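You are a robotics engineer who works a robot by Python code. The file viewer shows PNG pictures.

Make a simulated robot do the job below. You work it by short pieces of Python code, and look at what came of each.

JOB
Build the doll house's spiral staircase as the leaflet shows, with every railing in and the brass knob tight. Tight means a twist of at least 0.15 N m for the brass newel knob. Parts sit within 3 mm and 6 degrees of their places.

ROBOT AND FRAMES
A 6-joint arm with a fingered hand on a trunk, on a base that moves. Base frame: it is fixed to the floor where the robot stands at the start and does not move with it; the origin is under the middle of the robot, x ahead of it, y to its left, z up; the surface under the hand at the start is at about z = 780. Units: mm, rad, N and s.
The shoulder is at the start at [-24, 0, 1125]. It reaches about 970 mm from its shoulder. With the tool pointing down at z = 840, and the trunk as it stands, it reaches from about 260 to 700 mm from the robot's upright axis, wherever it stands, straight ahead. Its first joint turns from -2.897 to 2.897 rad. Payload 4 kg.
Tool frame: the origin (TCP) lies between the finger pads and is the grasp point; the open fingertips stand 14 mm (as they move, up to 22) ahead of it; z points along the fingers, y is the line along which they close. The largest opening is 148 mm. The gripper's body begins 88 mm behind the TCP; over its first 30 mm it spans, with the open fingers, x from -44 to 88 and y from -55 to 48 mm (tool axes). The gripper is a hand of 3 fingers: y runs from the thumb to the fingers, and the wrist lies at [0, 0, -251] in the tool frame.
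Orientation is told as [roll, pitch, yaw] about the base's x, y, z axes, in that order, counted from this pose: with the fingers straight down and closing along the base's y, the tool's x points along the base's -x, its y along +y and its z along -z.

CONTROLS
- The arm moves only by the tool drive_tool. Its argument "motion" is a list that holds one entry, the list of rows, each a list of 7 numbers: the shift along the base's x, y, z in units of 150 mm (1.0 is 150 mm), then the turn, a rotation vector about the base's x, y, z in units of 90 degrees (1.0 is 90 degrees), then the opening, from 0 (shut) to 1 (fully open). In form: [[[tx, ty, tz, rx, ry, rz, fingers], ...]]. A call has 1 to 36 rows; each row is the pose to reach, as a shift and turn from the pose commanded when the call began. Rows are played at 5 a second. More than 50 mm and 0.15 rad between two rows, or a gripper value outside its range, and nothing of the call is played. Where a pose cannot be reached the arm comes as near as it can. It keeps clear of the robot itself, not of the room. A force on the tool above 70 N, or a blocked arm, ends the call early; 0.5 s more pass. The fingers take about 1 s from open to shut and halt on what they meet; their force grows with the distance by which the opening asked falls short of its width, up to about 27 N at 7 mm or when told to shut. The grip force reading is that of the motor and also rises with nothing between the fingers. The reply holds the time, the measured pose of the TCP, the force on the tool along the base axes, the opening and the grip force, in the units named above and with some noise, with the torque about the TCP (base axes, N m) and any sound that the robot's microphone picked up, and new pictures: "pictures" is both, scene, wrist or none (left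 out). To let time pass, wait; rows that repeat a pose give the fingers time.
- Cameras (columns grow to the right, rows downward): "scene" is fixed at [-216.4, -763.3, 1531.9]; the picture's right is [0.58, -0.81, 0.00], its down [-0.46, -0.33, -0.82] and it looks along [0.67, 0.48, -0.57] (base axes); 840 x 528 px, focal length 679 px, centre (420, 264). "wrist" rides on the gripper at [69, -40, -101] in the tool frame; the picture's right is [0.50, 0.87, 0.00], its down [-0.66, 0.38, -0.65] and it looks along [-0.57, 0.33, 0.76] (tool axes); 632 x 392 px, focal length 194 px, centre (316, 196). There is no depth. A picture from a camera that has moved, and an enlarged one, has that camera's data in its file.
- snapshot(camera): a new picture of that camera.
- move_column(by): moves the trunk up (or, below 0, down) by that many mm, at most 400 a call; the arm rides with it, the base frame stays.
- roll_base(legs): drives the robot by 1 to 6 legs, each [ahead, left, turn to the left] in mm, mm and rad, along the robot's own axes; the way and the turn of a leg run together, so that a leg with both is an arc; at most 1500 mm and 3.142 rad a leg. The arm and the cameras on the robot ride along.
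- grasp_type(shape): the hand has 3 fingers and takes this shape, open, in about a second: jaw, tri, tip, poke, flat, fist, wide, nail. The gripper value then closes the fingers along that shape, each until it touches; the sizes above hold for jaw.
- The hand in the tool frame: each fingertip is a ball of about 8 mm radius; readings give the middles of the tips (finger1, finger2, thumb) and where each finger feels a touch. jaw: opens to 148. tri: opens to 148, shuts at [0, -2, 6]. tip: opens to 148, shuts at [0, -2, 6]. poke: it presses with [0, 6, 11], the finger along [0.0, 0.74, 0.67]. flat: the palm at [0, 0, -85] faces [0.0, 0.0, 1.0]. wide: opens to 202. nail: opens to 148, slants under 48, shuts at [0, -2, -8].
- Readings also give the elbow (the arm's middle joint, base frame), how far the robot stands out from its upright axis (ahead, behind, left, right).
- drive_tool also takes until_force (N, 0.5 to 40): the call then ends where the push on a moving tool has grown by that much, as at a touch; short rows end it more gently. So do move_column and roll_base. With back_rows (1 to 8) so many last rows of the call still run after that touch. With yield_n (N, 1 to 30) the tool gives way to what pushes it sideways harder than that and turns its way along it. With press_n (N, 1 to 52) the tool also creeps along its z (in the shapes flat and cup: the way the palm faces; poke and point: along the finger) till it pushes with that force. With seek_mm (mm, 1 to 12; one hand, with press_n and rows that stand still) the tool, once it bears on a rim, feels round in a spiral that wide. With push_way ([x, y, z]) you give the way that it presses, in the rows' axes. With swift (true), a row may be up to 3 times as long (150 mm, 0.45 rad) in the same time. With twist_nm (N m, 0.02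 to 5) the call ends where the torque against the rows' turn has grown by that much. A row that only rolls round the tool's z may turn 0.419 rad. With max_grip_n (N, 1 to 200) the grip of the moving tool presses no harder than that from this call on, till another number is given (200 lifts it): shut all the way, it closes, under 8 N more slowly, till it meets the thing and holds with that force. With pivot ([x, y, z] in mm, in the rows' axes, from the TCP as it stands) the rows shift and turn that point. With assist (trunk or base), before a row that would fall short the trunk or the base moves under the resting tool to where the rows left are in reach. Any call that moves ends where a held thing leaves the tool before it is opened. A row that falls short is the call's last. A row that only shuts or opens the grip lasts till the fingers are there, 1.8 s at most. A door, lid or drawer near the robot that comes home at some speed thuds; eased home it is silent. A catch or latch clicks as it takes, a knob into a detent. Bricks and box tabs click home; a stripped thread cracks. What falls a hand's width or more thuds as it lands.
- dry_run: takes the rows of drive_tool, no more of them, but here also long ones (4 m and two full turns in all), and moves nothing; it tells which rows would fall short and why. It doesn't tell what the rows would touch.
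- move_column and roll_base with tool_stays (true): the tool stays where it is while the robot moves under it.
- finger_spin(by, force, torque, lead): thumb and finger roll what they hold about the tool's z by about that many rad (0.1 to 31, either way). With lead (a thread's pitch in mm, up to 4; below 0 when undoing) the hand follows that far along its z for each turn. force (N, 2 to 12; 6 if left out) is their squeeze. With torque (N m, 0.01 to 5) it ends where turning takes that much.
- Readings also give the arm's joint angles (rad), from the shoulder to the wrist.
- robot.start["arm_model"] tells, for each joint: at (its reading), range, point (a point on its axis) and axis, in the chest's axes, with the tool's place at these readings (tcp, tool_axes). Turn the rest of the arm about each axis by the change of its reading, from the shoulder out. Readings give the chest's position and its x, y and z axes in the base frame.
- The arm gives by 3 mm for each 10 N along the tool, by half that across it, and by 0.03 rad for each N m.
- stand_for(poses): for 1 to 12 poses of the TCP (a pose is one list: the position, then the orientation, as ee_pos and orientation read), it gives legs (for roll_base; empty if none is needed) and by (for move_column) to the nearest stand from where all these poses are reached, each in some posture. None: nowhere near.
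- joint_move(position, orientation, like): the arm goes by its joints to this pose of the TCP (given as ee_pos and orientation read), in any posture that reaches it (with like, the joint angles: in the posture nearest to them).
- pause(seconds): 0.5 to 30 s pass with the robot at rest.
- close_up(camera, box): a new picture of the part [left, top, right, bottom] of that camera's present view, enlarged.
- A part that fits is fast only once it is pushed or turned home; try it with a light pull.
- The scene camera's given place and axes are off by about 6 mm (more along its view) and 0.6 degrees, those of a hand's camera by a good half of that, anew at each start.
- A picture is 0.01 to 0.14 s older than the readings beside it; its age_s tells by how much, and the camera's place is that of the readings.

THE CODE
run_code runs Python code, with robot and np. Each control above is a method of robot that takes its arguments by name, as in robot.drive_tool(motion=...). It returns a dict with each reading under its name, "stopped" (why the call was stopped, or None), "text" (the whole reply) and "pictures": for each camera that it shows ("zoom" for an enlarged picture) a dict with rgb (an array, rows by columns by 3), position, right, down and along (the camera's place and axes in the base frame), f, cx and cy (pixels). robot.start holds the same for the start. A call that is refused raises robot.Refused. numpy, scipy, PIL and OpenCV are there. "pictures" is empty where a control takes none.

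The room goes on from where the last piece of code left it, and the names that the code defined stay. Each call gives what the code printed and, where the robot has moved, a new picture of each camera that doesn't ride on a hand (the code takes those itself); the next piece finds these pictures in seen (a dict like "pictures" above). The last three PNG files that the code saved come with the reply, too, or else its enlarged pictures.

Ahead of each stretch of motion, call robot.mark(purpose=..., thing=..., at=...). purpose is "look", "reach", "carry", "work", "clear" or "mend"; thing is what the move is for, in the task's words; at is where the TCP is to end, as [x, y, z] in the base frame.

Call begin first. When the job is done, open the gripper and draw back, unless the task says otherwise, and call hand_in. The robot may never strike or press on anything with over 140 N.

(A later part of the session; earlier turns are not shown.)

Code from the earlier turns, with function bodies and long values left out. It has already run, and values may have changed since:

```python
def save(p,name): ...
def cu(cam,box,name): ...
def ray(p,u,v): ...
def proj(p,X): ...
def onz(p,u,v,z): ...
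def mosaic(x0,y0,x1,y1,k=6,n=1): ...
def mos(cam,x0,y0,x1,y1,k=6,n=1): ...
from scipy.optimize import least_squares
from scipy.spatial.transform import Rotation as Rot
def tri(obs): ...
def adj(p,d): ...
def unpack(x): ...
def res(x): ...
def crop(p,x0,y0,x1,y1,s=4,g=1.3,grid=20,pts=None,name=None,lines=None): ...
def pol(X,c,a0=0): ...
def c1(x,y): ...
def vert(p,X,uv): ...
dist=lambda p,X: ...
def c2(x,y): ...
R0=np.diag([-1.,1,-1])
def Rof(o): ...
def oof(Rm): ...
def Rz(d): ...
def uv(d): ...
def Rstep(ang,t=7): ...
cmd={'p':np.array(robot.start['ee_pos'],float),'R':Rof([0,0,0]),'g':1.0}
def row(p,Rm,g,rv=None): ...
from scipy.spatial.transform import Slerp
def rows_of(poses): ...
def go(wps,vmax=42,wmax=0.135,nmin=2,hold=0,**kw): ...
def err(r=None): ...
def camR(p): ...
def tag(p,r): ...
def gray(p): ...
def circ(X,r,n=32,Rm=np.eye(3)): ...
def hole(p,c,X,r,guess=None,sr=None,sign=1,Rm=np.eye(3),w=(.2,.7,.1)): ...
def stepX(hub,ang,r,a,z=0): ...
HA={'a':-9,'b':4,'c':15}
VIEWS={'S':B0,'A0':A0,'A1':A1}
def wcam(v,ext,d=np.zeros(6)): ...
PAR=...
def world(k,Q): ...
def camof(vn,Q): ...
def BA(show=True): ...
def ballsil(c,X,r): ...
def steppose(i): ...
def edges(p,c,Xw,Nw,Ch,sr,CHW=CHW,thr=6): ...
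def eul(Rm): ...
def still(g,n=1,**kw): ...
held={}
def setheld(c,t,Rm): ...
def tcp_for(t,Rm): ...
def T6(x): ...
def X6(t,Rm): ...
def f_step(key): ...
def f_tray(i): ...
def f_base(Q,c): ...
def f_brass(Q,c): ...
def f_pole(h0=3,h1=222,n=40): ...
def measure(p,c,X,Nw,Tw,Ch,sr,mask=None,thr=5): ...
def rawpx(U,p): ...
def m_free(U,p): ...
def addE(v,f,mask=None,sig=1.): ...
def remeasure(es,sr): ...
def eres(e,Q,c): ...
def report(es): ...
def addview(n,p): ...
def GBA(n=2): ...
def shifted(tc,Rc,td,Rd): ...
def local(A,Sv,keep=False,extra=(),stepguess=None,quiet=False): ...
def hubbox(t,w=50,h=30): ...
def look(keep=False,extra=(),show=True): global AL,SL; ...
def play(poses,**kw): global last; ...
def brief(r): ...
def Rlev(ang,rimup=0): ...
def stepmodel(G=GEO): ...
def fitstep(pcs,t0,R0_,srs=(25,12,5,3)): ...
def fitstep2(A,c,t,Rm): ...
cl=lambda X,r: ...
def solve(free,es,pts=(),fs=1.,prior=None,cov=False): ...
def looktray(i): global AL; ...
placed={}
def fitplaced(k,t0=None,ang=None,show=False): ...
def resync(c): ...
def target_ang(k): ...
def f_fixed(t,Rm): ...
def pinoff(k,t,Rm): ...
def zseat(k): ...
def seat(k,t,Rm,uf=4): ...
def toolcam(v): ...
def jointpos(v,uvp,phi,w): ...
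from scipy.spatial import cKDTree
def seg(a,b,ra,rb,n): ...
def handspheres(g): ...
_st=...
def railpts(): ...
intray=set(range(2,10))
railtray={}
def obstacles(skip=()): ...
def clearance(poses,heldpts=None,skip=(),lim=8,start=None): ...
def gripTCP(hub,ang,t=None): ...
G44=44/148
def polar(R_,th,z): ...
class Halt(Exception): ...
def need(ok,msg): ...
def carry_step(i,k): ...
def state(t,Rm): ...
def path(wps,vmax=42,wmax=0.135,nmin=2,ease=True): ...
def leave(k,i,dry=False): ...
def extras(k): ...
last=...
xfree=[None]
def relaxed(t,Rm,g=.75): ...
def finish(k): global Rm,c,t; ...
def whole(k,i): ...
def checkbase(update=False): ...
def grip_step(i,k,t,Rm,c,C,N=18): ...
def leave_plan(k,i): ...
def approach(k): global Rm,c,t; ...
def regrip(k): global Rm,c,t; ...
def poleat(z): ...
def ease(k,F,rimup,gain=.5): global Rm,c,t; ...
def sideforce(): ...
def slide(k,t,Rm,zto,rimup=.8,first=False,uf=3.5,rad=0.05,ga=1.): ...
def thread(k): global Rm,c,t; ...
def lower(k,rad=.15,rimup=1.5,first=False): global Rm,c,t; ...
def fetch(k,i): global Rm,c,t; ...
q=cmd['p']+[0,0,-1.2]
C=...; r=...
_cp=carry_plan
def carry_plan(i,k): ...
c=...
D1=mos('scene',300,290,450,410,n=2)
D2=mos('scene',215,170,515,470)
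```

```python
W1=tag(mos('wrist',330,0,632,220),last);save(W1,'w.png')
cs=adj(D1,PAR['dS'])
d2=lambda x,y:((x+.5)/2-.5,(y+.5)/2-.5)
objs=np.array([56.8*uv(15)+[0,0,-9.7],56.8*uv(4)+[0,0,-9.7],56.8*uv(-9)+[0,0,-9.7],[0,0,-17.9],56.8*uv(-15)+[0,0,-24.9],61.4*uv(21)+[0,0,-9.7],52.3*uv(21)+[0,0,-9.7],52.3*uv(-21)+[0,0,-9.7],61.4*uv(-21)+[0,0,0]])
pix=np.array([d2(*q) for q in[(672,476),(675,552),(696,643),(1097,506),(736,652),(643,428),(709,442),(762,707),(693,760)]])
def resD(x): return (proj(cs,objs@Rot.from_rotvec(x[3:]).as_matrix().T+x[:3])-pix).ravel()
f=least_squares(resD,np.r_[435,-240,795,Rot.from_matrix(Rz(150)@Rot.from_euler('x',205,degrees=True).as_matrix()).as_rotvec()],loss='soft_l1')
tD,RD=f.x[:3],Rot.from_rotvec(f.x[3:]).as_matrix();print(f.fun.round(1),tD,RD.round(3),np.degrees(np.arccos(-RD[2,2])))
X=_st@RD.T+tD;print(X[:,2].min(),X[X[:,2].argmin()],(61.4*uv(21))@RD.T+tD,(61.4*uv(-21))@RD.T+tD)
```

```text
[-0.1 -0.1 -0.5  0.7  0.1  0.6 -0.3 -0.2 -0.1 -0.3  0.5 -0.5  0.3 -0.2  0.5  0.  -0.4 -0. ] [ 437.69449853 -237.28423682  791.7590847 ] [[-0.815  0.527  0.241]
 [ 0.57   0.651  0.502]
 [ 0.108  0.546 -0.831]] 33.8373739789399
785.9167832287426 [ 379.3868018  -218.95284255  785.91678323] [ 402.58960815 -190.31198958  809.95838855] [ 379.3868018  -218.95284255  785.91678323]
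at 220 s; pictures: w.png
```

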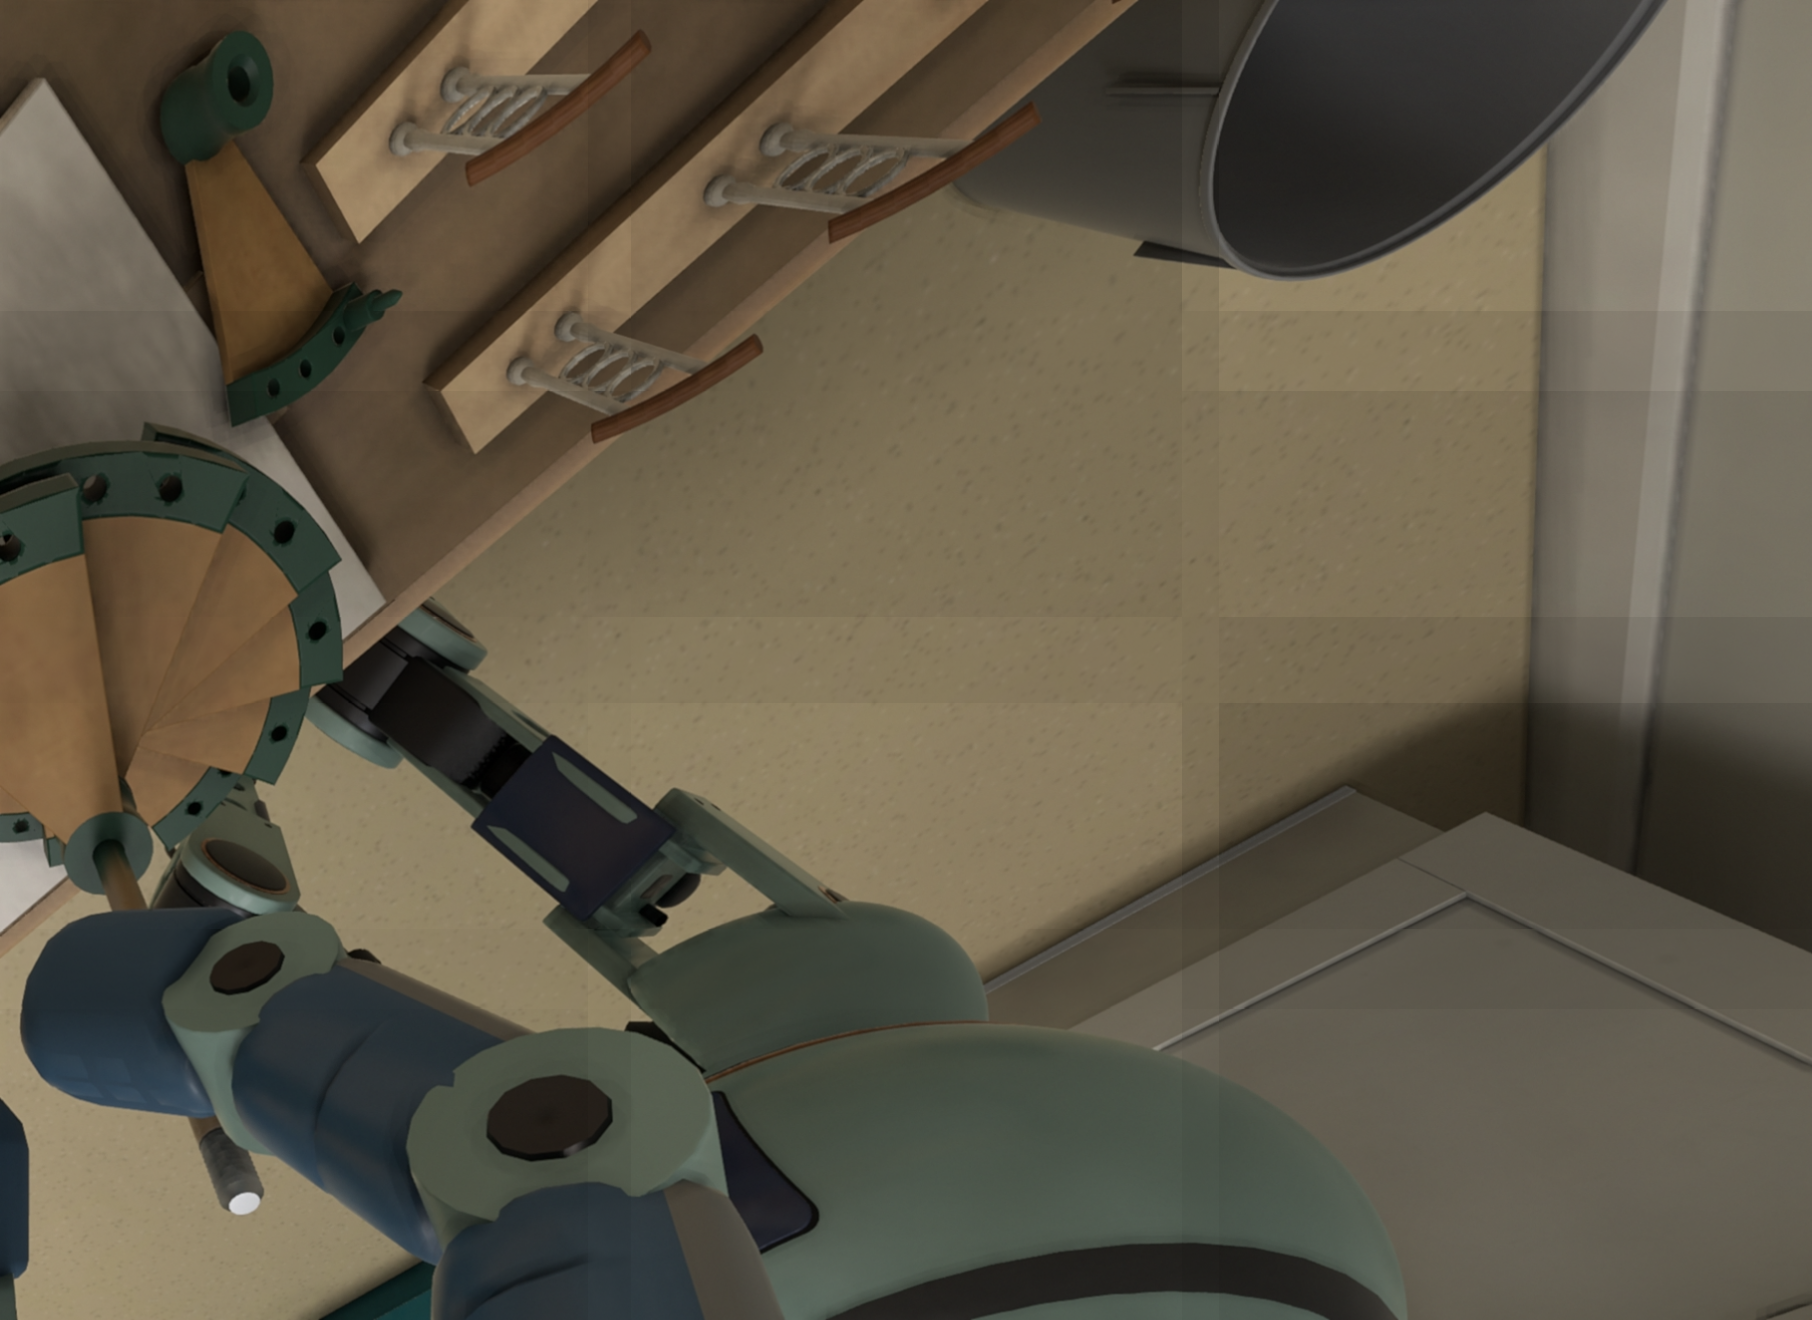

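```python
addview('W1',W1);es=[dict(v='W1',f=f_base,mask=None,sig=1.)]+[dict(v='W1',f=f_fixed(*placed[j]),mask=None,sig=1.) for j in(3,4,5,6)]
for sr in(12,6,3): remeasure(es,sr);solve(['dW1'],es,fs=max(1,sr/4))
report(es);cw=camof('W1',PAR);print(PAR['dW1'])
pw=np.array([(274,387),(306,369),(339,336),(238,80),(400,294)])
f=least_squares(lambda x:np.r_[resD(x),(proj(cw,objs[:5]@Rot.from_rotvec(x[3:]).as_matrix().T+x[:3])-pw).ravel()],f.x,loss='soft_l1')
tD,RD=f.x[:3],Rot.from_rotvec(f.x[3:]).as_matrix();print(f.fun.round(1),tD,RD.round(3),np.degrees(np.arccos(-RD[2,2])))
X=_st@RD.T+tD;print(X[:,2].min())
Bc=PAR['base'][:3];e1=uv(PAR['base'][3]);e2=uv(PAR['base'][3]+90)
loc=lambda X:np.array([(X-Bc)@e1,(X-Bc)@e2,X[2]]).round(1)
for a_,b_ in(((411,861),(475,453)),((829,689),(360,242)),((1227,521),None)):
    if b_: 
        Xq,e=tri([(cs,d2(*a_)),(cw,b_)]);print('rack corner',loc(Xq),e)
    else: print(loc(onz(cs,*d2(*a_),803.3)))
print([loc(onz(cw,*q,803.3)) for q in((441,389),(315,162))])
for nm,a_,b_ in(('r4a',(954,722),(402,138)),('r4b',(1004,778),(456,84)),('r0a',(535,900),(519,372)),('r0b',(583,959),(568,326))):
    Xq,e=tri([(cs,d2(*a_)),(cw,b_)]);print(nm,loc(Xq),loc(world(nm,PAR)))
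for nm,a_,b_ in(('lo',(917,384),(472,180)),('hi',(1025,402),(645,39))): print(nm,loc(tri([(cs,d2(*a_)),(cw,b_)])[0]))
print('hub',loc(tD),loc(tD+RD@[0,0,-17.9]),'strip',loc(onz(cs,*d2(597,657),794)),loc(onz(cs,*d2(578,636),794)))
del VIEWS['W1'],PAR['dW1']
```

```text
W1 f_base 30/30 rms 0.55;  W1 f_fixed 28/33 rms 0.62;  W1 f_fixed 25/37 rms 0.57;  W1 f_fixed 21/27 rms 0.41;  W1 f_fixed 29/36 rms 0.66;
[ 1.04838129 -0.45675612  0.33123977 -0.00004006 -0.00091942 -0.00239581]
[-0.3 -0.4 -0.2  0.6  1.1  0.6 -0.1  0.3  4.  -1.  -0.  -0.9 -0.3 -0.5  1.8  0.3 -0.6  0.7 -0.1  0.  -0.7 -0.1 -0.9  0.6  4.5  1.1  0.5 -0.6] [ 433.80337758 -239.34086491  795.11387798] [[-0.832  0.519  0.196]
 [ 0.536  0.659  0.528]
 [ 0.145  0.544 -0.827]] 34.25004170168056
790.5459064648942
rack corner [ -61.6 -111.6  803.7] [array([-0.8, -0.2]), array([ 0.1, -0.9])]
rack corner [  -0.1 -111.9  803.5] [array([-0.4, -0.1]), array([ 0. , -0.5])]
[  62.1 -111.5  803.3]
[array([ -42. , -111.9,  803.3]), array([  20.2, -111.8,  803.3])]
r4a [  10.  -127.9  805. ] [  10.1 -127.8  805. ]
r4b [   9.9 -141.   805.4] [  10.1 -140.7  805. ]
r0a [ -52.1 -127.8  805. ] [ -51.7 -127.8  805. ]
r0b [ -51.9 -140.9  805.1] [ -51.7 -140.6  805. ]
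lo [  10.1 -121.3  858.2]
hi [  11.1 -147.9  873.7]
hub [ 44.7 -96.  795.1] [  44.9 -106.1  809.9] strip [-18.4 -80.4 794. ] [-18.6 -75.3 794. ]
at 220 s; pictures: none, as the robot has not moved
```

```python
def L2W(u,v,z): return np.r_[(Bc+u*e1+v*e2)[:2],z]
for j in range(10): railtray[j]=(L2W(-51.8+61.9*(j//4),-134.3-49.3*(j%4),803.5),Rz(158.3))
def railpts():
    L=[[0,s*6.43,z] for s in(-1,1) for z in np.arange(0,59+4*s,3)]
    for a_ in np.linspace(-13.5,13.5,11): L.append([56.8*np.cos(np.radians(a_))-56.43,56.8*np.sin(np.radians(a_)),62.5+a_*.585])
    return np.array(L,float)
_rl=railpts();print(loc(railtray[9][0]),loc((world('r9a',PAR)+world('r9b',PAR))/2),loc(_rl[-1]@Rz(158.3).T+railtray[4][0]))
BOX={'base':([-75.5,-75.5,780],[75.5,75.5,808.4]),'mat':([-95,-400,700],[400,400,788.8]),'table':([-110,-900,740],[600,420,782]),'rack1':([-61.7,-310,780],[-42,-111.7,803.5]),'rack2':([0,-310,780],[20.2,-111.7,803.5]),'rack3':([62,-310,780],[82,-111.7,803.5])}
def statclear(p,Rm,g,O,trees,heldpts=None):
    Sp,lab=handspheres(g)
    if heldpts is not None: Sp=np.vstack([Sp,np.c_[heldpts,np.zeros(len(heldpts))]]);lab=lab+['held']*len(heldpts)
    X=Sp[:,:3]@Rm.T+p;out={};lab=np.array(lab)
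    Xl=np.c_[(X-Bc)@e1,(X-Bc)@e2,X[:,2]]
    ds={k:tr.query(X)[0]-Sp[:,3]-O[k][1] for k,tr in trees.items()}
    for k,(lo,hi) in BOX.items(): ds[k]=np.linalg.norm(np.maximum(np.maximum(np.array(lo)-Xl,Xl-hi),0),axis=1)-Sp[:,3]
    for k,d in ds.items():
        for l in set(lab[d<15]): out[(k,str(l))]=float(d[lab==l].min())
    return out
def clearance(poses,heldpts=None,skip=(),lim=8,start=None):
    O=obstacles(skip);al=[start or (cmd['p'],cmd['R'],cmd['g'])]+list(poses);out={}
    trees={k:cKDTree(v[0]) for k,v in O.items()};hp=None if heldpts is None else heldpts@held['R'].T+held['t']
    for j in range(len(al)-1):
        rv=Rot.from_matrix(al[j+1][1]@al[j][1].T).as_rotvec();n=max(1,int(np.linalg.norm(al[j+1][0]-al[j][0])/6),int(np.linalg.norm(rv)/.05))
        for f in np.arange(1,n+1)/n:
            p=al[j][0]+f*(al[j+1][0]-al[j][0]);Rm=Rot.from_rotvec(f*rv).as_matrix()@al[j][1];g=al[j][2]+f*(al[j+1][2]-al[j][2])
            for key,d in statclear(p,Rm,max(g,held.get('g',0) if heldpts is not None else 0),O,trees,hp).items():
                if d<lim and key[0] not in skip and(key not in out or d<out[key][0]): out[key]=(round(d,1),j)
    return out
intray={9};O=obstacles();trees={k:cKDTree(v[0]) for k,v in O.items()}
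ax=-RD[:,2];res_=[]
trD=cKDTree(np.array([r_*uv(a_)+[0,0,z] for r_ in np.arange(10,62,1.5) for a_ in np.linspace(-1,1,15)*(16.8+np.degrees(np.arcsin(3.8/r_))) for z in(0,-2.2)])@RD.T+tD)
for tilt in(10,15,20,25,30,34):
  for side in(-10,0,10):
    up=np.array([0,0,1.])*np.cos(np.radians(tilt))-e2*np.sin(np.radians(tilt))+e1*np.tan(np.radians(side));up/=np.linalg.norm(up)
    for roll in range(-60,61,10):
        z=-up;y0=e2-z*(e2@z);y0/=np.linalg.norm(y0);Rm_=Rot.from_rotvec(z*np.radians(roll)).as_matrix()@np.c_[np.cross(y0,z),y0,z]
        for s in(10,12):
            p=tD+ax*s-6*z;cl=statclear(p,Rm_,22/148,O,trees);cl={k:v for k,v in cl.items() if k[1]!='cam'}
            tips=np.array([uv(a_)*16.35+[0,0,6] for a_ in(30,150,-90)])@Rm_.T+p
            w=min(cl,key=cl.get);res_.append((round(cl[w],1),w,tilt,side,roll,s,((tips-tD)@ax).round(1),round(trD.query(tips)[0].min(),1),round(min([v for k,v in cl.items() if k[1]!='tip'] or [15]),1)))
res_.sort(key=lambda q:-q[0])
for q in [q for q in res_ if q[6].max()<16.5 and q[7]>7.5][:25]: print(q)
```

```text
[  72.  -183.6  803.5] [  71.8 -183.9  805. ] [  11.3 -147.6  873.9]
(0.9, ('mat', 'tip'), 25, 10, 20, 12, array([11.4,  9.2, 15.5]), np.float64(9.7), 5.3)
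(0.7, ('mat', 'tip'), 20, 10, 0, 12, array([11.9,  7.9, 16.2]), np.float64(9.7), 3.5)
(0.6, ('mat', 'tip'), 20, 0, -10, 12, array([10.4,  9.6, 16. ]), np.float64(8.2), 2.9)
(0.5, ('mat', 'tip'), 20, 0, 0, 12, array([ 9.8, 10.2, 16. ]), np.float64(7.6), 8.1)
(-0.1, ('mat', 'tip'), 25, 10, 10, 12, array([12. ,  8.8, 15.2]), np.float64(9.8), 5.1)
(-0.7, ('mat', 'tip'), 25, 0, 20, 12, array([ 9.8, 11.8, 14.4]), np.float64(7.8), 2.0)
(-0.8, ('rtray8', 'finger'), 25, 0, 30, 12, array([ 9.6, 12.2, 14.2]), np.float64(8.5), -0.8)
(-0.8, ('mat', 'tip'), 25, 10, 20, 10, array([ 9.4,  7.2, 13.5]), np.float64(7.8), 4.5)
(-0.9, ('mat', 'tip'), 25, 10, 0, 12, array([12.6,  8.5, 14.8]), np.float64(10.4), 1.6)
(-1.0, ('mat', 'tip'), 20, 10, 0, 10, array([ 9.9,  5.9, 14.2]), np.float64(7.7), 3.5)
(-1.1, ('rack3', 'tip'), 20, 0, -20, 12, array([11.1,  9.1, 15.9]), np.float64(8.9), -0.9)
(-1.1, ('mat', 'tip'), 25, 0, -10, 12, array([10.9, 10.5, 14.6]), np.float64(8.7), -0.7)
(-1.1, ('mat', 'tip'), 25, 0, 10, 12, array([10.1, 11.3, 14.5]), np.float64(8.0), 3.2)
(-1.2, ('mat', 'tip'), 25, 0, 0, 12, array([10.5, 10.9, 14.6]), np.float64(8.3), 3.6)
(-1.5, ('rtray8', 'finger'), 15, 10, -10, 10, array([10.2,  4.8, 15. ]), np.float64(8.0), -1.5)
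(-1.8, ('mat', 'tip'), 25, 10, 10, 10, array([10. ,  6.8, 13.2]), np.float64(7.8), 4.2)
(-2.2, ('mat', 'tip'), 30, 0, 20, 12, array([10.9, 12. , 13.1]), np.float64(8.9), -1.8)
(-2.5, ('mat', 'tip'), 30, 10, 0, 12, array([13.4,  9.1, 13.5]), np.float64(11.2), -2.2)
(-2.6, ('rtray9', 'finger'), 20, 10, -10, 10, array([10.7,  5.6, 13.7]), np.float64(8.5), -2.6)
(-2.6, ('mat', 'tip'), 25, 10, 0, 10, array([10.6,  6.5, 12.8]), np.float64(8.4), 1.6)
(-2.7, ('rack3', 'tip'), 25, 10, 30, 10, array([ 8.7,  7.6, 13.6]), np.float64(8.5), 5.7)
(-2.7, ('mat', 'tip'), 30, 0, 10, 12, array([11.1, 11.8, 13.2]), np.float64(8.9), 1.2)
(-2.8, ('rtray9', 'finger'), 20, 10, -10, 12, array([12.7,  7.6, 15.7]), np.float64(10.5), -2.8)
(-2.9, ('mat', 'tip'), 30, 0, 0, 12, array([11.2, 11.6, 13.2]), np.float64(9.0), -0.6)
(-3.1, ('rack3', 'tip'), 25, 10, 30, 12, array([10.7,  9.6, 15.6]), np.float64(10.1), 5.7)
at 220 s; pictures: none, as the robot has not moved
```

```python
def Rdrop(tilt=21,side=2):
    up=np.array([0,0,1.])*np.cos(np.radians(tilt))-e2*np.sin(np.radians(tilt))+e1*np.tan(np.radians(side));up/=np.linalg.norm(up)
    z=-up;y0=e2-z*(e2@z);y0/=np.linalg.norm(y0);return np.c_[np.cross(y0,z),y0,z]
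RgD=Rdrop();pgD=tD+ax*11.8-6*RgD[:,2];print(pgD,oof(RgD))
print({k:round(v,1) for k,v in statclear(pgD,RgD,23/148,O,trees).items()})
def Rhor(az,thumb_up):
    z=uv(az);y=np.array([0,0,-1. if thumb_up else 1.]);return np.c_[np.cross(y,z),y,z]
def yawR(d): return Rz(d)@R0
cmd.update(p=np.array(last['ee_pos']),R=Rof(last['orientation']),g=11/148)
def dry(wps):
    ps=[];prev=(cmd['p'],cmd['R'])
    for p,Rm_ in wps:
        n=max(1,int(np.ceil(Rot.from_matrix(Rm_@prev[1].T).magnitude()/.8)));Sl=Slerp([0,1],Rot.from_matrix([prev[1],Rm_]))
        for f in np.arange(1,n+1)/n: ps.append((prev[0]+f*(np.array(p)-prev[0]),Sl(f).as_matrix(),.2))
        prev=(np.array(p,float),Rm_)
    print(len(ps),robot.dry_run(motion=[rows_of(ps)])['text'].split('fingertips')[0])
PT=world('pt',PAR)
pre=[([460,-200,1080],yawR(-150)),([420,-280,1000],Rdrop(10)),(pgD,RgD),([420,-280,1000],Rdrop(10))]
dry(pre)
for az in(263,293,323):
  for sgn in(1,-1):
    B=az-90;Ah=az+90
    Ru=Rhor(az,True);Rd_=Rhor(az,False);mid=Rot.from_rotvec(sgn*np.pi/2*uv(az)).as_matrix()@Ru
    print(az,sgn,end=' ');dry([([460,-200,1080],yawR(-150)),(PT+[0,0,40],yawR(az+90-360+(0))),(PT+32*uv(B)-60*uv(az),Ru),(PT+32*uv(B),Ru),(PT+[0,0,80],mid),(PT+32*uv(Ah)+[0,0,30],Rd_),(PT+32*uv(Ah)+[0,0,-60],Rd_)])
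```

```text
[ 430.89438021 -247.64167315  810.46570247] [ 0.36628531  0.03738778 -0.37870847]
{('rtray4', 'finger'): 7.5, ('rtray4', 'palm'): 13.4, ('rtray8', 'finger'): 9.5, ('rtray8', 'tip'): 14.3, ('rtray8', 'palm'): 10.5, ('rtray9', 'finger'): 11.2, ('base', 'tip'): 8.0, ('mat', 'tip'): -0.2, ('table', 'tip'): 6.6, ('rack2', 'tip'): 11.1, ('rack3', 'finger'): 10.6, ('rack3', 'tip'): 7.2}
8 every row is in reach

263 1 15 every row is in reach

263 -1 15 would fall short: row 14, 15 (row 14: joint 6 at its end (1 is at the shoulder); short by 24.0 mm and 1.484 rad; another posture of the arm reaches the last pose; with assist the robot looks for a place from which the rows are in reach)

293 1 15 every row is in reach

293 -1 15 would fall short: row 14, 15 (row 14: joint 6 at its end (1 is at the shoulder); short by 14.0 mm and 0.663 rad; another posture of the arm reaches the last pose; with assist the robot looks for a place from which the rows are in reach)

323 1 15 would fall short: row 7, 8, 9, 10, 11, 12, 13, 14, 15 (row 7: joint 6 at its end (1 is at the shoulder); short by 12.0 mm and 0.419 rad; another posture of the arm reaches the last pose; with assist the robot looks for a place from which the rows are in reach)

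323 -1 15 would fall short: row 7, 8, 9, 10, 11, 12, 13, 14 (row 7: joint 6 at its end (1 is at the shoulder); short by 12.0 mm and 0.419 rad; another posture of the arm reaches the last pose; with assist the robot looks for a place from which the rows are in reach)
at 220 s; pictures: scene
```

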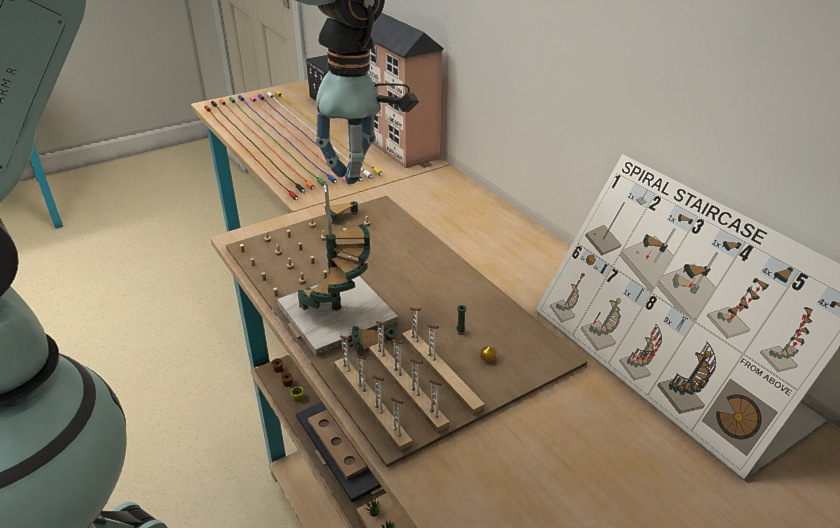

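```python
G23=23/148;held.pop('g',None);xfree[0]=None
up=-RgD[:,2]
wps=[([480,-160,1078],yawR(-255),11/148),([468,-225,1070],yawR(-150),G23),(pgD+up*175+[6,0,0],Rdrop(14)@Rz(20),G23),(pgD+up*95,RgD,G23),(pgD+up*24,RgD,G23)]
ps=path(wps,vmax=40,wmax=.145);print(len(ps),clearance(ps,lim=10))
dry([(w[0],w[1]) for w in wps])
```

```text
36 {('rtray8', 'tip'): (-0.8, 33), ('rtray4', 'tip'): (3.7, 34), ('rtray4', 'finger'): (4.0, 34), ('rtray8', 'finger'): (3.5, 34), ('rtray9', 'finger'): (9.8, 34)}
9 every row is in reach
at 220 s; pictures: scene
```

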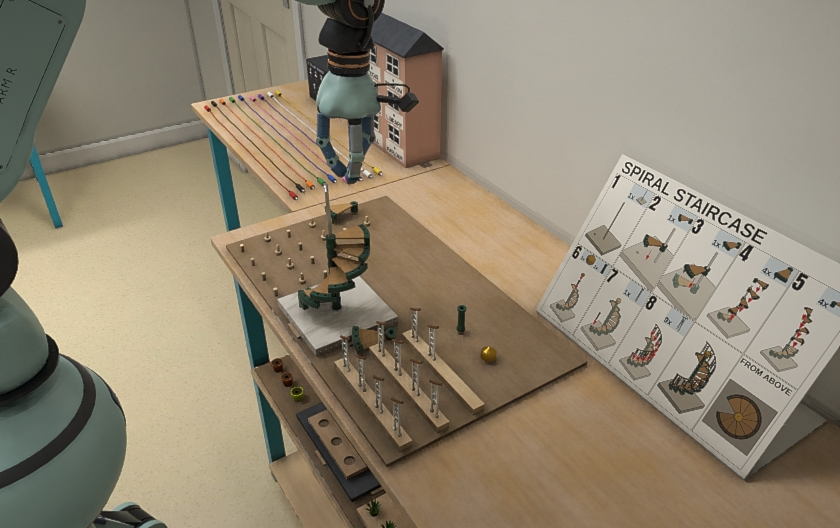

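```python
for dz in(10,20,30,40,50,60,75,90,110,140):
    best=[]
    for du in(-6,-3,0,3):
        for dv in np.arange(-.45*dz,4,2.5):
            p=pgD+du*e1+dv*e2+[0,0,dz];cl=statclear(p,RgD,G23,O,trees);cl={k:v for k,v in cl.items() if k[0] not in('mat','table')};w=min(cl,key=cl.get) if cl else None
            best.append((round(cl[w],1) if w else 15,du,round(dv,1),w))
    best.sort(key=lambda q:-q[0]);print(dz,best[:4])
```

```text
10 [(10.4, -3, np.float64(0.5), ('base', 'tip')), (9.3, -6, np.float64(0.5), ('rack2', 'tip')), (9.3, -3, np.float64(-2.0), ('rtray4', 'finger')), (8.8, -6, np.float64(-2.0), ('rtray8', 'finger'))]
20 [(15, -3, np.float64(3.5), None), (13.9, -6, np.float64(3.5), ('rack2', 'tip')), (13.1, -3, np.float64(1.0), ('rtray8', 'finger')), (13.0, 0, np.float64(3.5), ('rtray9', 'finger'))]
30 [(14.9, -3, np.float64(1.5), ('rtray8', 'finger')), (14.5, -6, np.float64(1.5), ('rtray5', 'finger')), (12.9, 0, np.float64(1.5), ('rtray9', 'finger')), (12.6, -6, np.float64(-1.0), ('rtray8', 'finger'))]
40 [(15, -6, np.float64(2.0), None), (15, -3, np.float64(2.0), None), (14.9, -3, np.float64(-0.5), ('rtray8', 'tip')), (14.7, -6, np.float64(-0.5), ('rtray4', 'tip'))]
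50 [(15.0, -6, np.float64(-2.5), ('rtray4', 'tip')), (15, -3, np.float64(-2.5), None), (15, -3, np.float64(0.0), None), (15, -3, np.float64(2.5), None)]
60 [(15, -6, np.float64(-4.5), None), (15, -6, np.float64(3.0), None), (15, -3, np.float64(-4.5), None), (15, -3, np.float64(-2.0), None)]
75 [(15, -6, np.float64(-23.8), None), (15, -6, np.float64(-21.2), None), (15, -6, np.float64(-18.8), None), (15, -6, np.float64(-16.2), None)]
90 [(15, -6, np.float64(-40.5), None), (15, -6, np.float64(-38.0), None), (15, -6, np.float64(-35.5), None), (15, -6, np.float64(-33.0), None)]
110 [(15, -6, np.float64(-49.5), None), (15, -6, np.float64(-47.0), None), (15, -6, np.float64(-44.5), None), (15, -6, np.float64(-42.0), None)]
140 [(15, -6, np.float64(-63.0), None), (15, -6, np.float64(-60.5), None), (15, -6, np.float64(-58.0), None), (15, -6, np.float64(-55.5), None)]
at 220 s; pictures: none, as the robot has not moved
```

```python
off=lambda du,dv,dz:pgD+du*e1+dv*e2+[0,0,dz]
wps=[([480,-160,1078],yawR(-255),11/148),([468,-225,1070],yawR(-150),G23),(off(0,-25,170),Rdrop(17)@Rz(20),G23),(off(-3,-10,90),RgD,G23),(off(-3,-1,50),RgD,G23),(off(-2,1,20),RgD,G23)]
ps=path(wps,vmax=36,wmax=.145);print(len(ps),clearance(ps,lim=12))
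robot.mark(purpose='mend',thing='fallen step',at=list(map(float,pgD)))
r=play(ps+[ps[-1]]*2);print(brief(r),r['fingertips'])
W2=tag(mos('wrist',200,40,440,270),last);D3=mos('scene',330,290,440,370)
c=wcam(W2,PAR['ext'])
def underlines(c,t,Rm):
    L=[circ([0,0,-17.9],8.35,33),circ([0,0,-17.9],4.4,33)]+[circ(56.8*uv(h)+[0,0,-9.7],1.77,17) for h in HA.values()]
    L=[np.vstack([l,l[:1]]) for l in L]
    L+=[np.array([R_*uv(a_)+[0,0,-9.7] for a_ in np.linspace(-21,21,15)]) for R_ in(52.3,61.4)]
    L+=[np.array([r_*uv(s*16.8)+3.8*uv(s*106.8)+[0,0,-2.2] for r_ in(8,52)]) for s in(-1,1)]
    L+=[np.array([56.8*uv(-15)+[0,0,z] for z in(-9.7,-24.9)])]
    return [proj(c,l@Rm.T+t) for l in L]
crop(W2,0,0,1440,1380,s=1,g=1.7,grid=100,lines=underlines(c,tD,RD),name='c1.png');crop(D3,0,0,660,480,s=2,g=1.6,grid=50,name='c2.png');
```

```text
36 {}
t=228.2 ee_pos=[430.1, -248.2, 828.3] force=[-0.4, -0.1, -0.6] mean force=[0.24, -0.05, 0.23] torque=[0.03, 0.01, 0.02] grip_width=23.1 gripper_force=0.1 [[17.0, 9.5, 6.0], [-17.9, 9.9, 6.5], [0.1, -19.3, 6.4]]
at 228 s; pictures: scene, c1.png, c2.png
```

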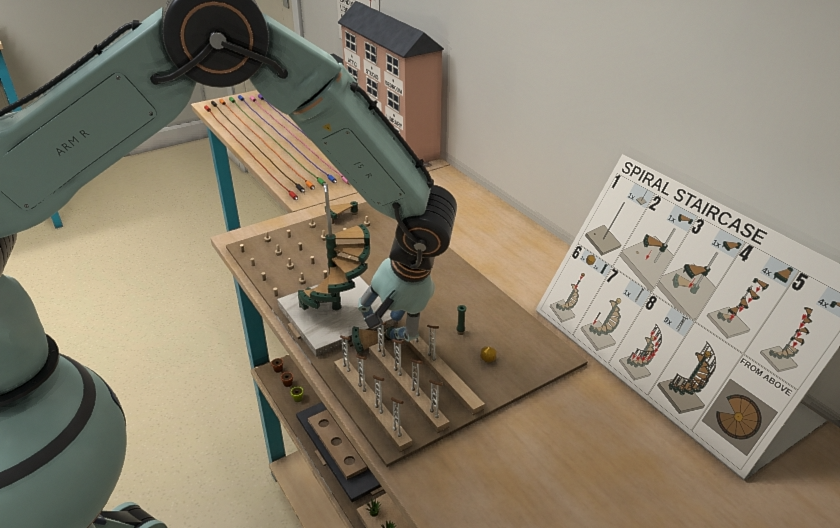

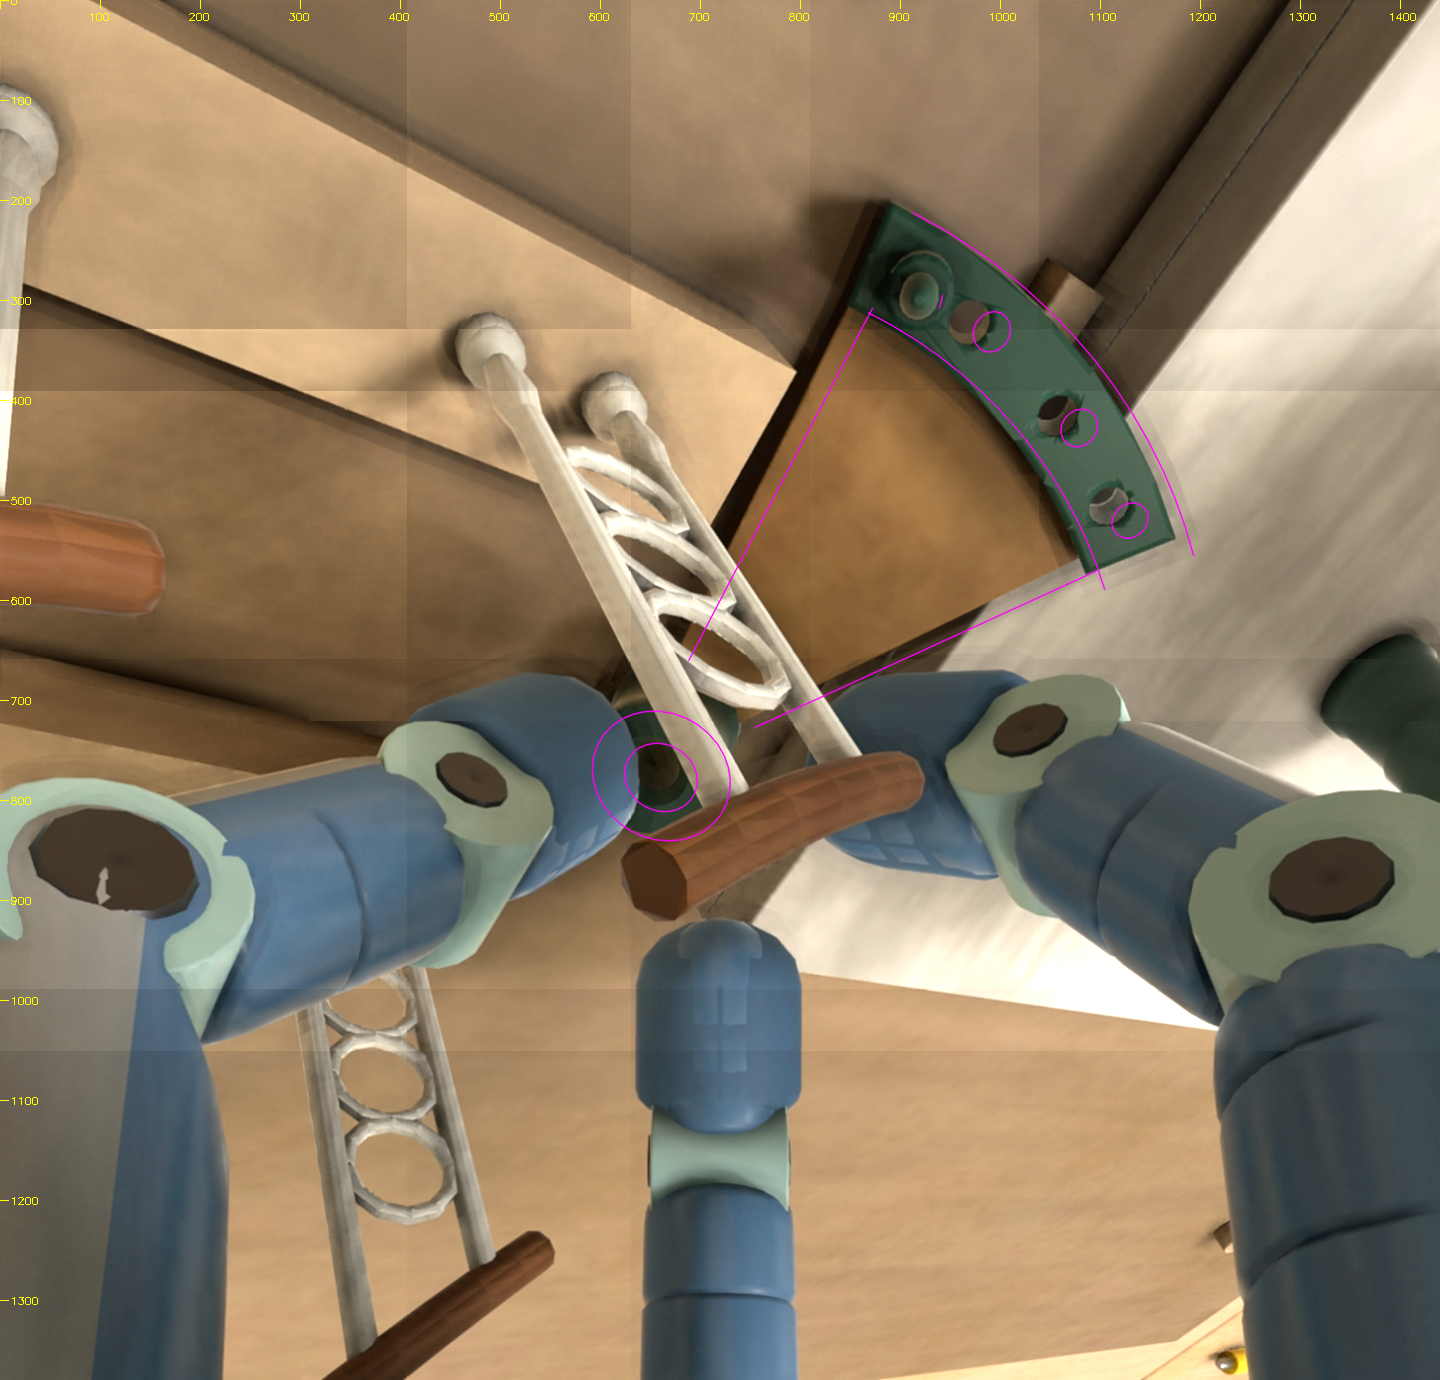

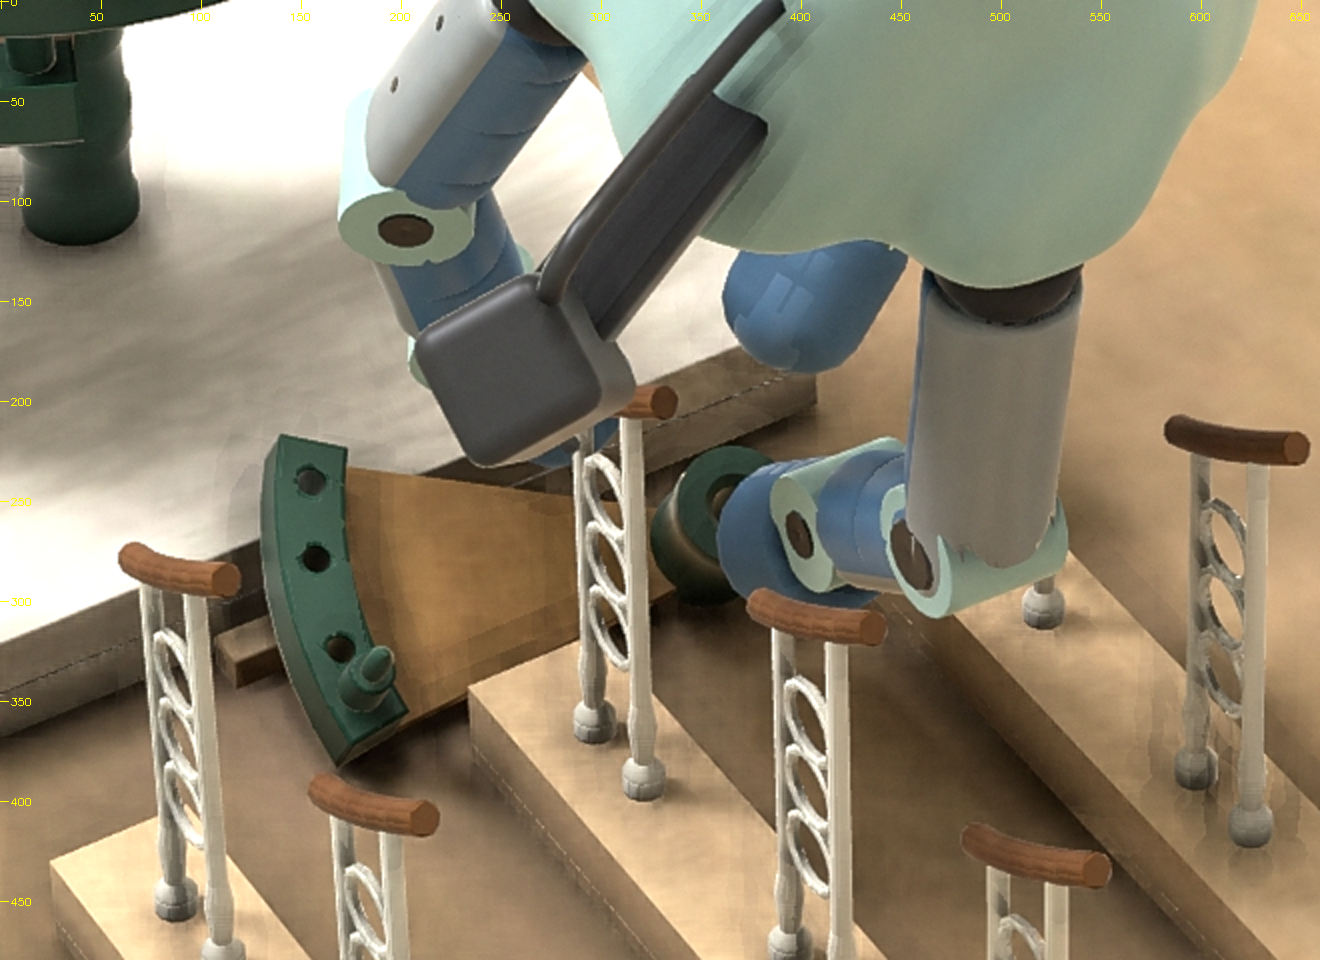

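```python
o2=np.array([56.8*uv(-9)+[0,0,-9.7],56.8*uv(4)+[0,0,-9.7],56.8*uv(15)+[0,0,-9.7],56.8*uv(-15)+[0,0,-24.9],61.4*uv(-21)+[0,0,-9.7],52.3*uv(-21)+[0,0,-9.7],61.4*uv(21)+[0,0,-9.7],52.3*uv(21)+[0,0,-9.7]])
p2_=np.array([(969,322),(1057,414),(1108,506),(920,297),(890,202),(847,305),(1176,538),(1086,574)])
fx=np.array([L2W(10.05,-127.85,805.3),L2W(10.05,-140.75,805.3),L2W(-.1,-111.8,803.5)]);pf=np.array([(614,405),(490,349),(797,371)])
addview('W2',W2);eb=[dict(v='W2',f=f_base,mask=None,sig=1.)]
def rr(x):
    c=wcam(W2,PAR['ext'],x[6:]);Rq=Rot.from_rotvec(x[3:6]).as_matrix()
    return np.r_[resD(x[:6])/.7,(proj(cw,objs[:5]@Rq.T+x[:3])-pw).ravel()/1.5,(proj(c,o2@Rq.T+x[:3])-p2_).ravel()/1.5,(proj(c,fx)-pf).ravel()/2,x[6:]/[1,1,1,.002,.002,.002]]
f2=least_squares(rr,np.r_[f.x,np.zeros(6)],loss='soft_l1',x_scale='jac');print(f2.fun.round(1),f2.x[6:])
tD,RD=f2.x[:3],Rot.from_rotvec(f2.x[3:6]).as_matrix();ax=-RD[:,2];c=wcam(W2,PAR['ext'],f2.x[6:]);resync(c);del VIEWS['W2'],PAR['dW2']
pgD=tD+ax*11.8-6*RgD[:,2];print(tD,pgD,c['tp'],(_st@RD.T+tD)[:,2].min())
crop(W2,400,150,1300,950,s=1,g=1.7,grid=100,lines=underlines(c,tD,RD),name='c1.png')
ps=[(off(-1.5,1,13),RgD,G23),(off(-.7,.5,7),RgD,G23),(off(0,0,2.5),RgD,G23),(off(0,0,.5),RgD,G23),(off(0,0,0),RgD,G23),(off(0,0,0),RgD,G23)]
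for q in ps:
    tips=np.array([uv(a_)*19.5+[0,0,6] for a_ in(30,150,-90)])@RgD.T+q[0];l=(tips-tD)@RD
    print(np.hypot(l[:,0],l[:,1]).round(1),(-l[:,2]).round(1))
```

```text
[-0.7  0.1 -0.2  1.3  1.8  1.3 -0.1 -0.7  5.6 -1.4 -0.4 -0.6 -0.7 -0.2  3.1  0.5  0.   1.5 -0.2  0.1 -0.5 -0.1 -0.6  0.2  3.3  0.6  0.4 -0.3  1.2 -0.9  0.6
  0.6  0.6  0.  -1.4 -0.4  0.7  0.9  1.3 -1.7 -2.7  1.6 -0.7  0.2 -0.2  0.2  0.2  0.4 -2.8 -3.3 -0.2  0.4  3.   0.6  0.6 -0.8] [-0.17362033  0.41020427  2.95216636  0.00120009  0.00111777 -0.00160932]
[ 433.84865194 -239.49183842  795.36321183] [ 430.90586642 -247.71578011  810.75566272] [ 429.92637967 -247.78979573  831.25216636] 790.8241387665005
[25.6 23.1 11.1] [20.2 19.5 26.4]
[22.5 21.1 14.7] [15.5 14.8 21.7]
[20.2 20.  17.6] [12.1 11.3 18.2]
[19.6 19.5 18.7] [10.4  9.7 16.6]
[19.4 19.3 19. ] [10.   9.2 16.2]
[19.4 19.3 19. ] [10.   9.2 16.2]
at 228 s; pictures: c1.png
```

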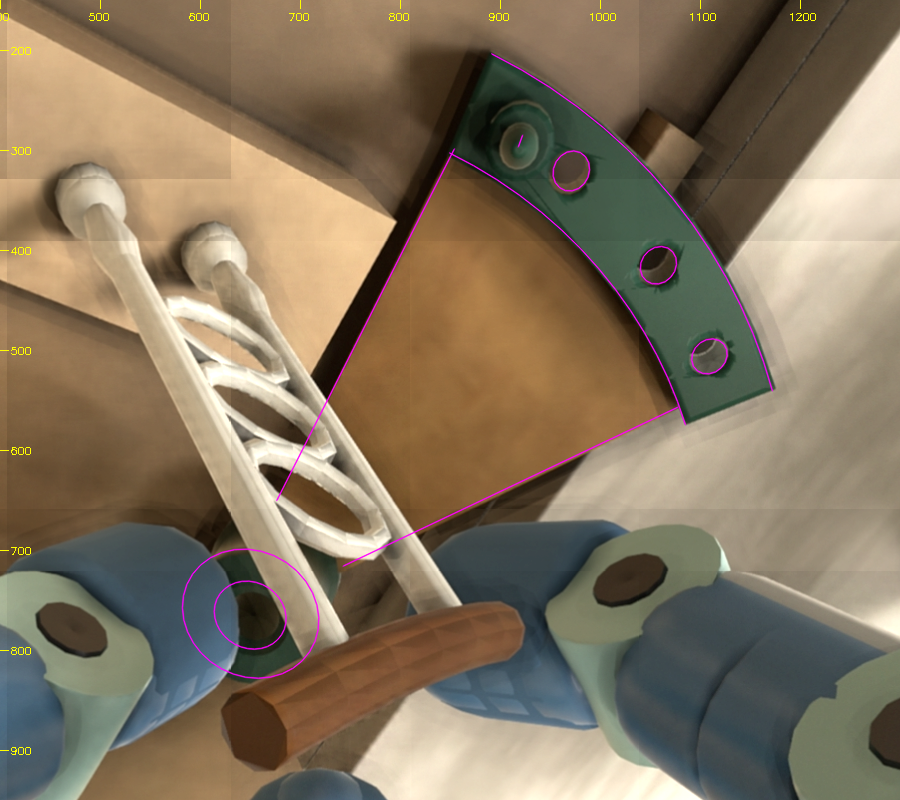

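```python
ps=[(off(-1.5,-2.5,14),RgD,G23),(off(-.7,-2.8,8),RgD,G23),(off(0,-1.3,3.5),RgD,G23),(off(0,-.3,1.2),RgD,G23),(off(0,0,.4),RgD,G23),(off(0,0,.4),RgD,G23),(off(0,0,.4),RgD,G23)]
print(clearance(ps))
r=play(ps,until_force=2.5);print(brief(r),r['fingertips'],r.get('touch'))
W3=tag(mos('wrist',260,60,410,220),last);D3=mos('scene',340,300,430,360)
c3=dict(wcam(dict(W3,tp=cmd['p'],tR=cmd['R']),PAR['ext']))
crop(W3,0,0,900,960,s=1,g=1.7,grid=100,lines=underlines(c3,tD,RD),name='c1.png');crop(D3,0,0,540,360,s=2,g=1.6,grid=50,name='c2.png');
```

```text
{('rtray4', 'finger'): (7.7, 1), ('mat', 'tip'): (0.5, 6), ('rack3', 'tip'): (7.2, 4), ('table', 'tip'): (7.3, 6)}
STOP stopped in row 7: the force on the tool changed by as much as was aske t=230.5 ee_pos=[428.9, -245.3, 810.8] force=[-0.5, -0.3, 1.6] mean force=[0.15, -0.59, 2.03] torque=[0.03, 0.03, 0.03] grip_width=23.4 gripper_force=0.0 [[15.7, 10.4, 6.2], [-17.9, 9.9, 6.5], [0.1, -19.3, 6.4]] [[15.3, 9.3, 14.6], None, None]
at 230 s; pictures: scene, c1.png, c2.png
```

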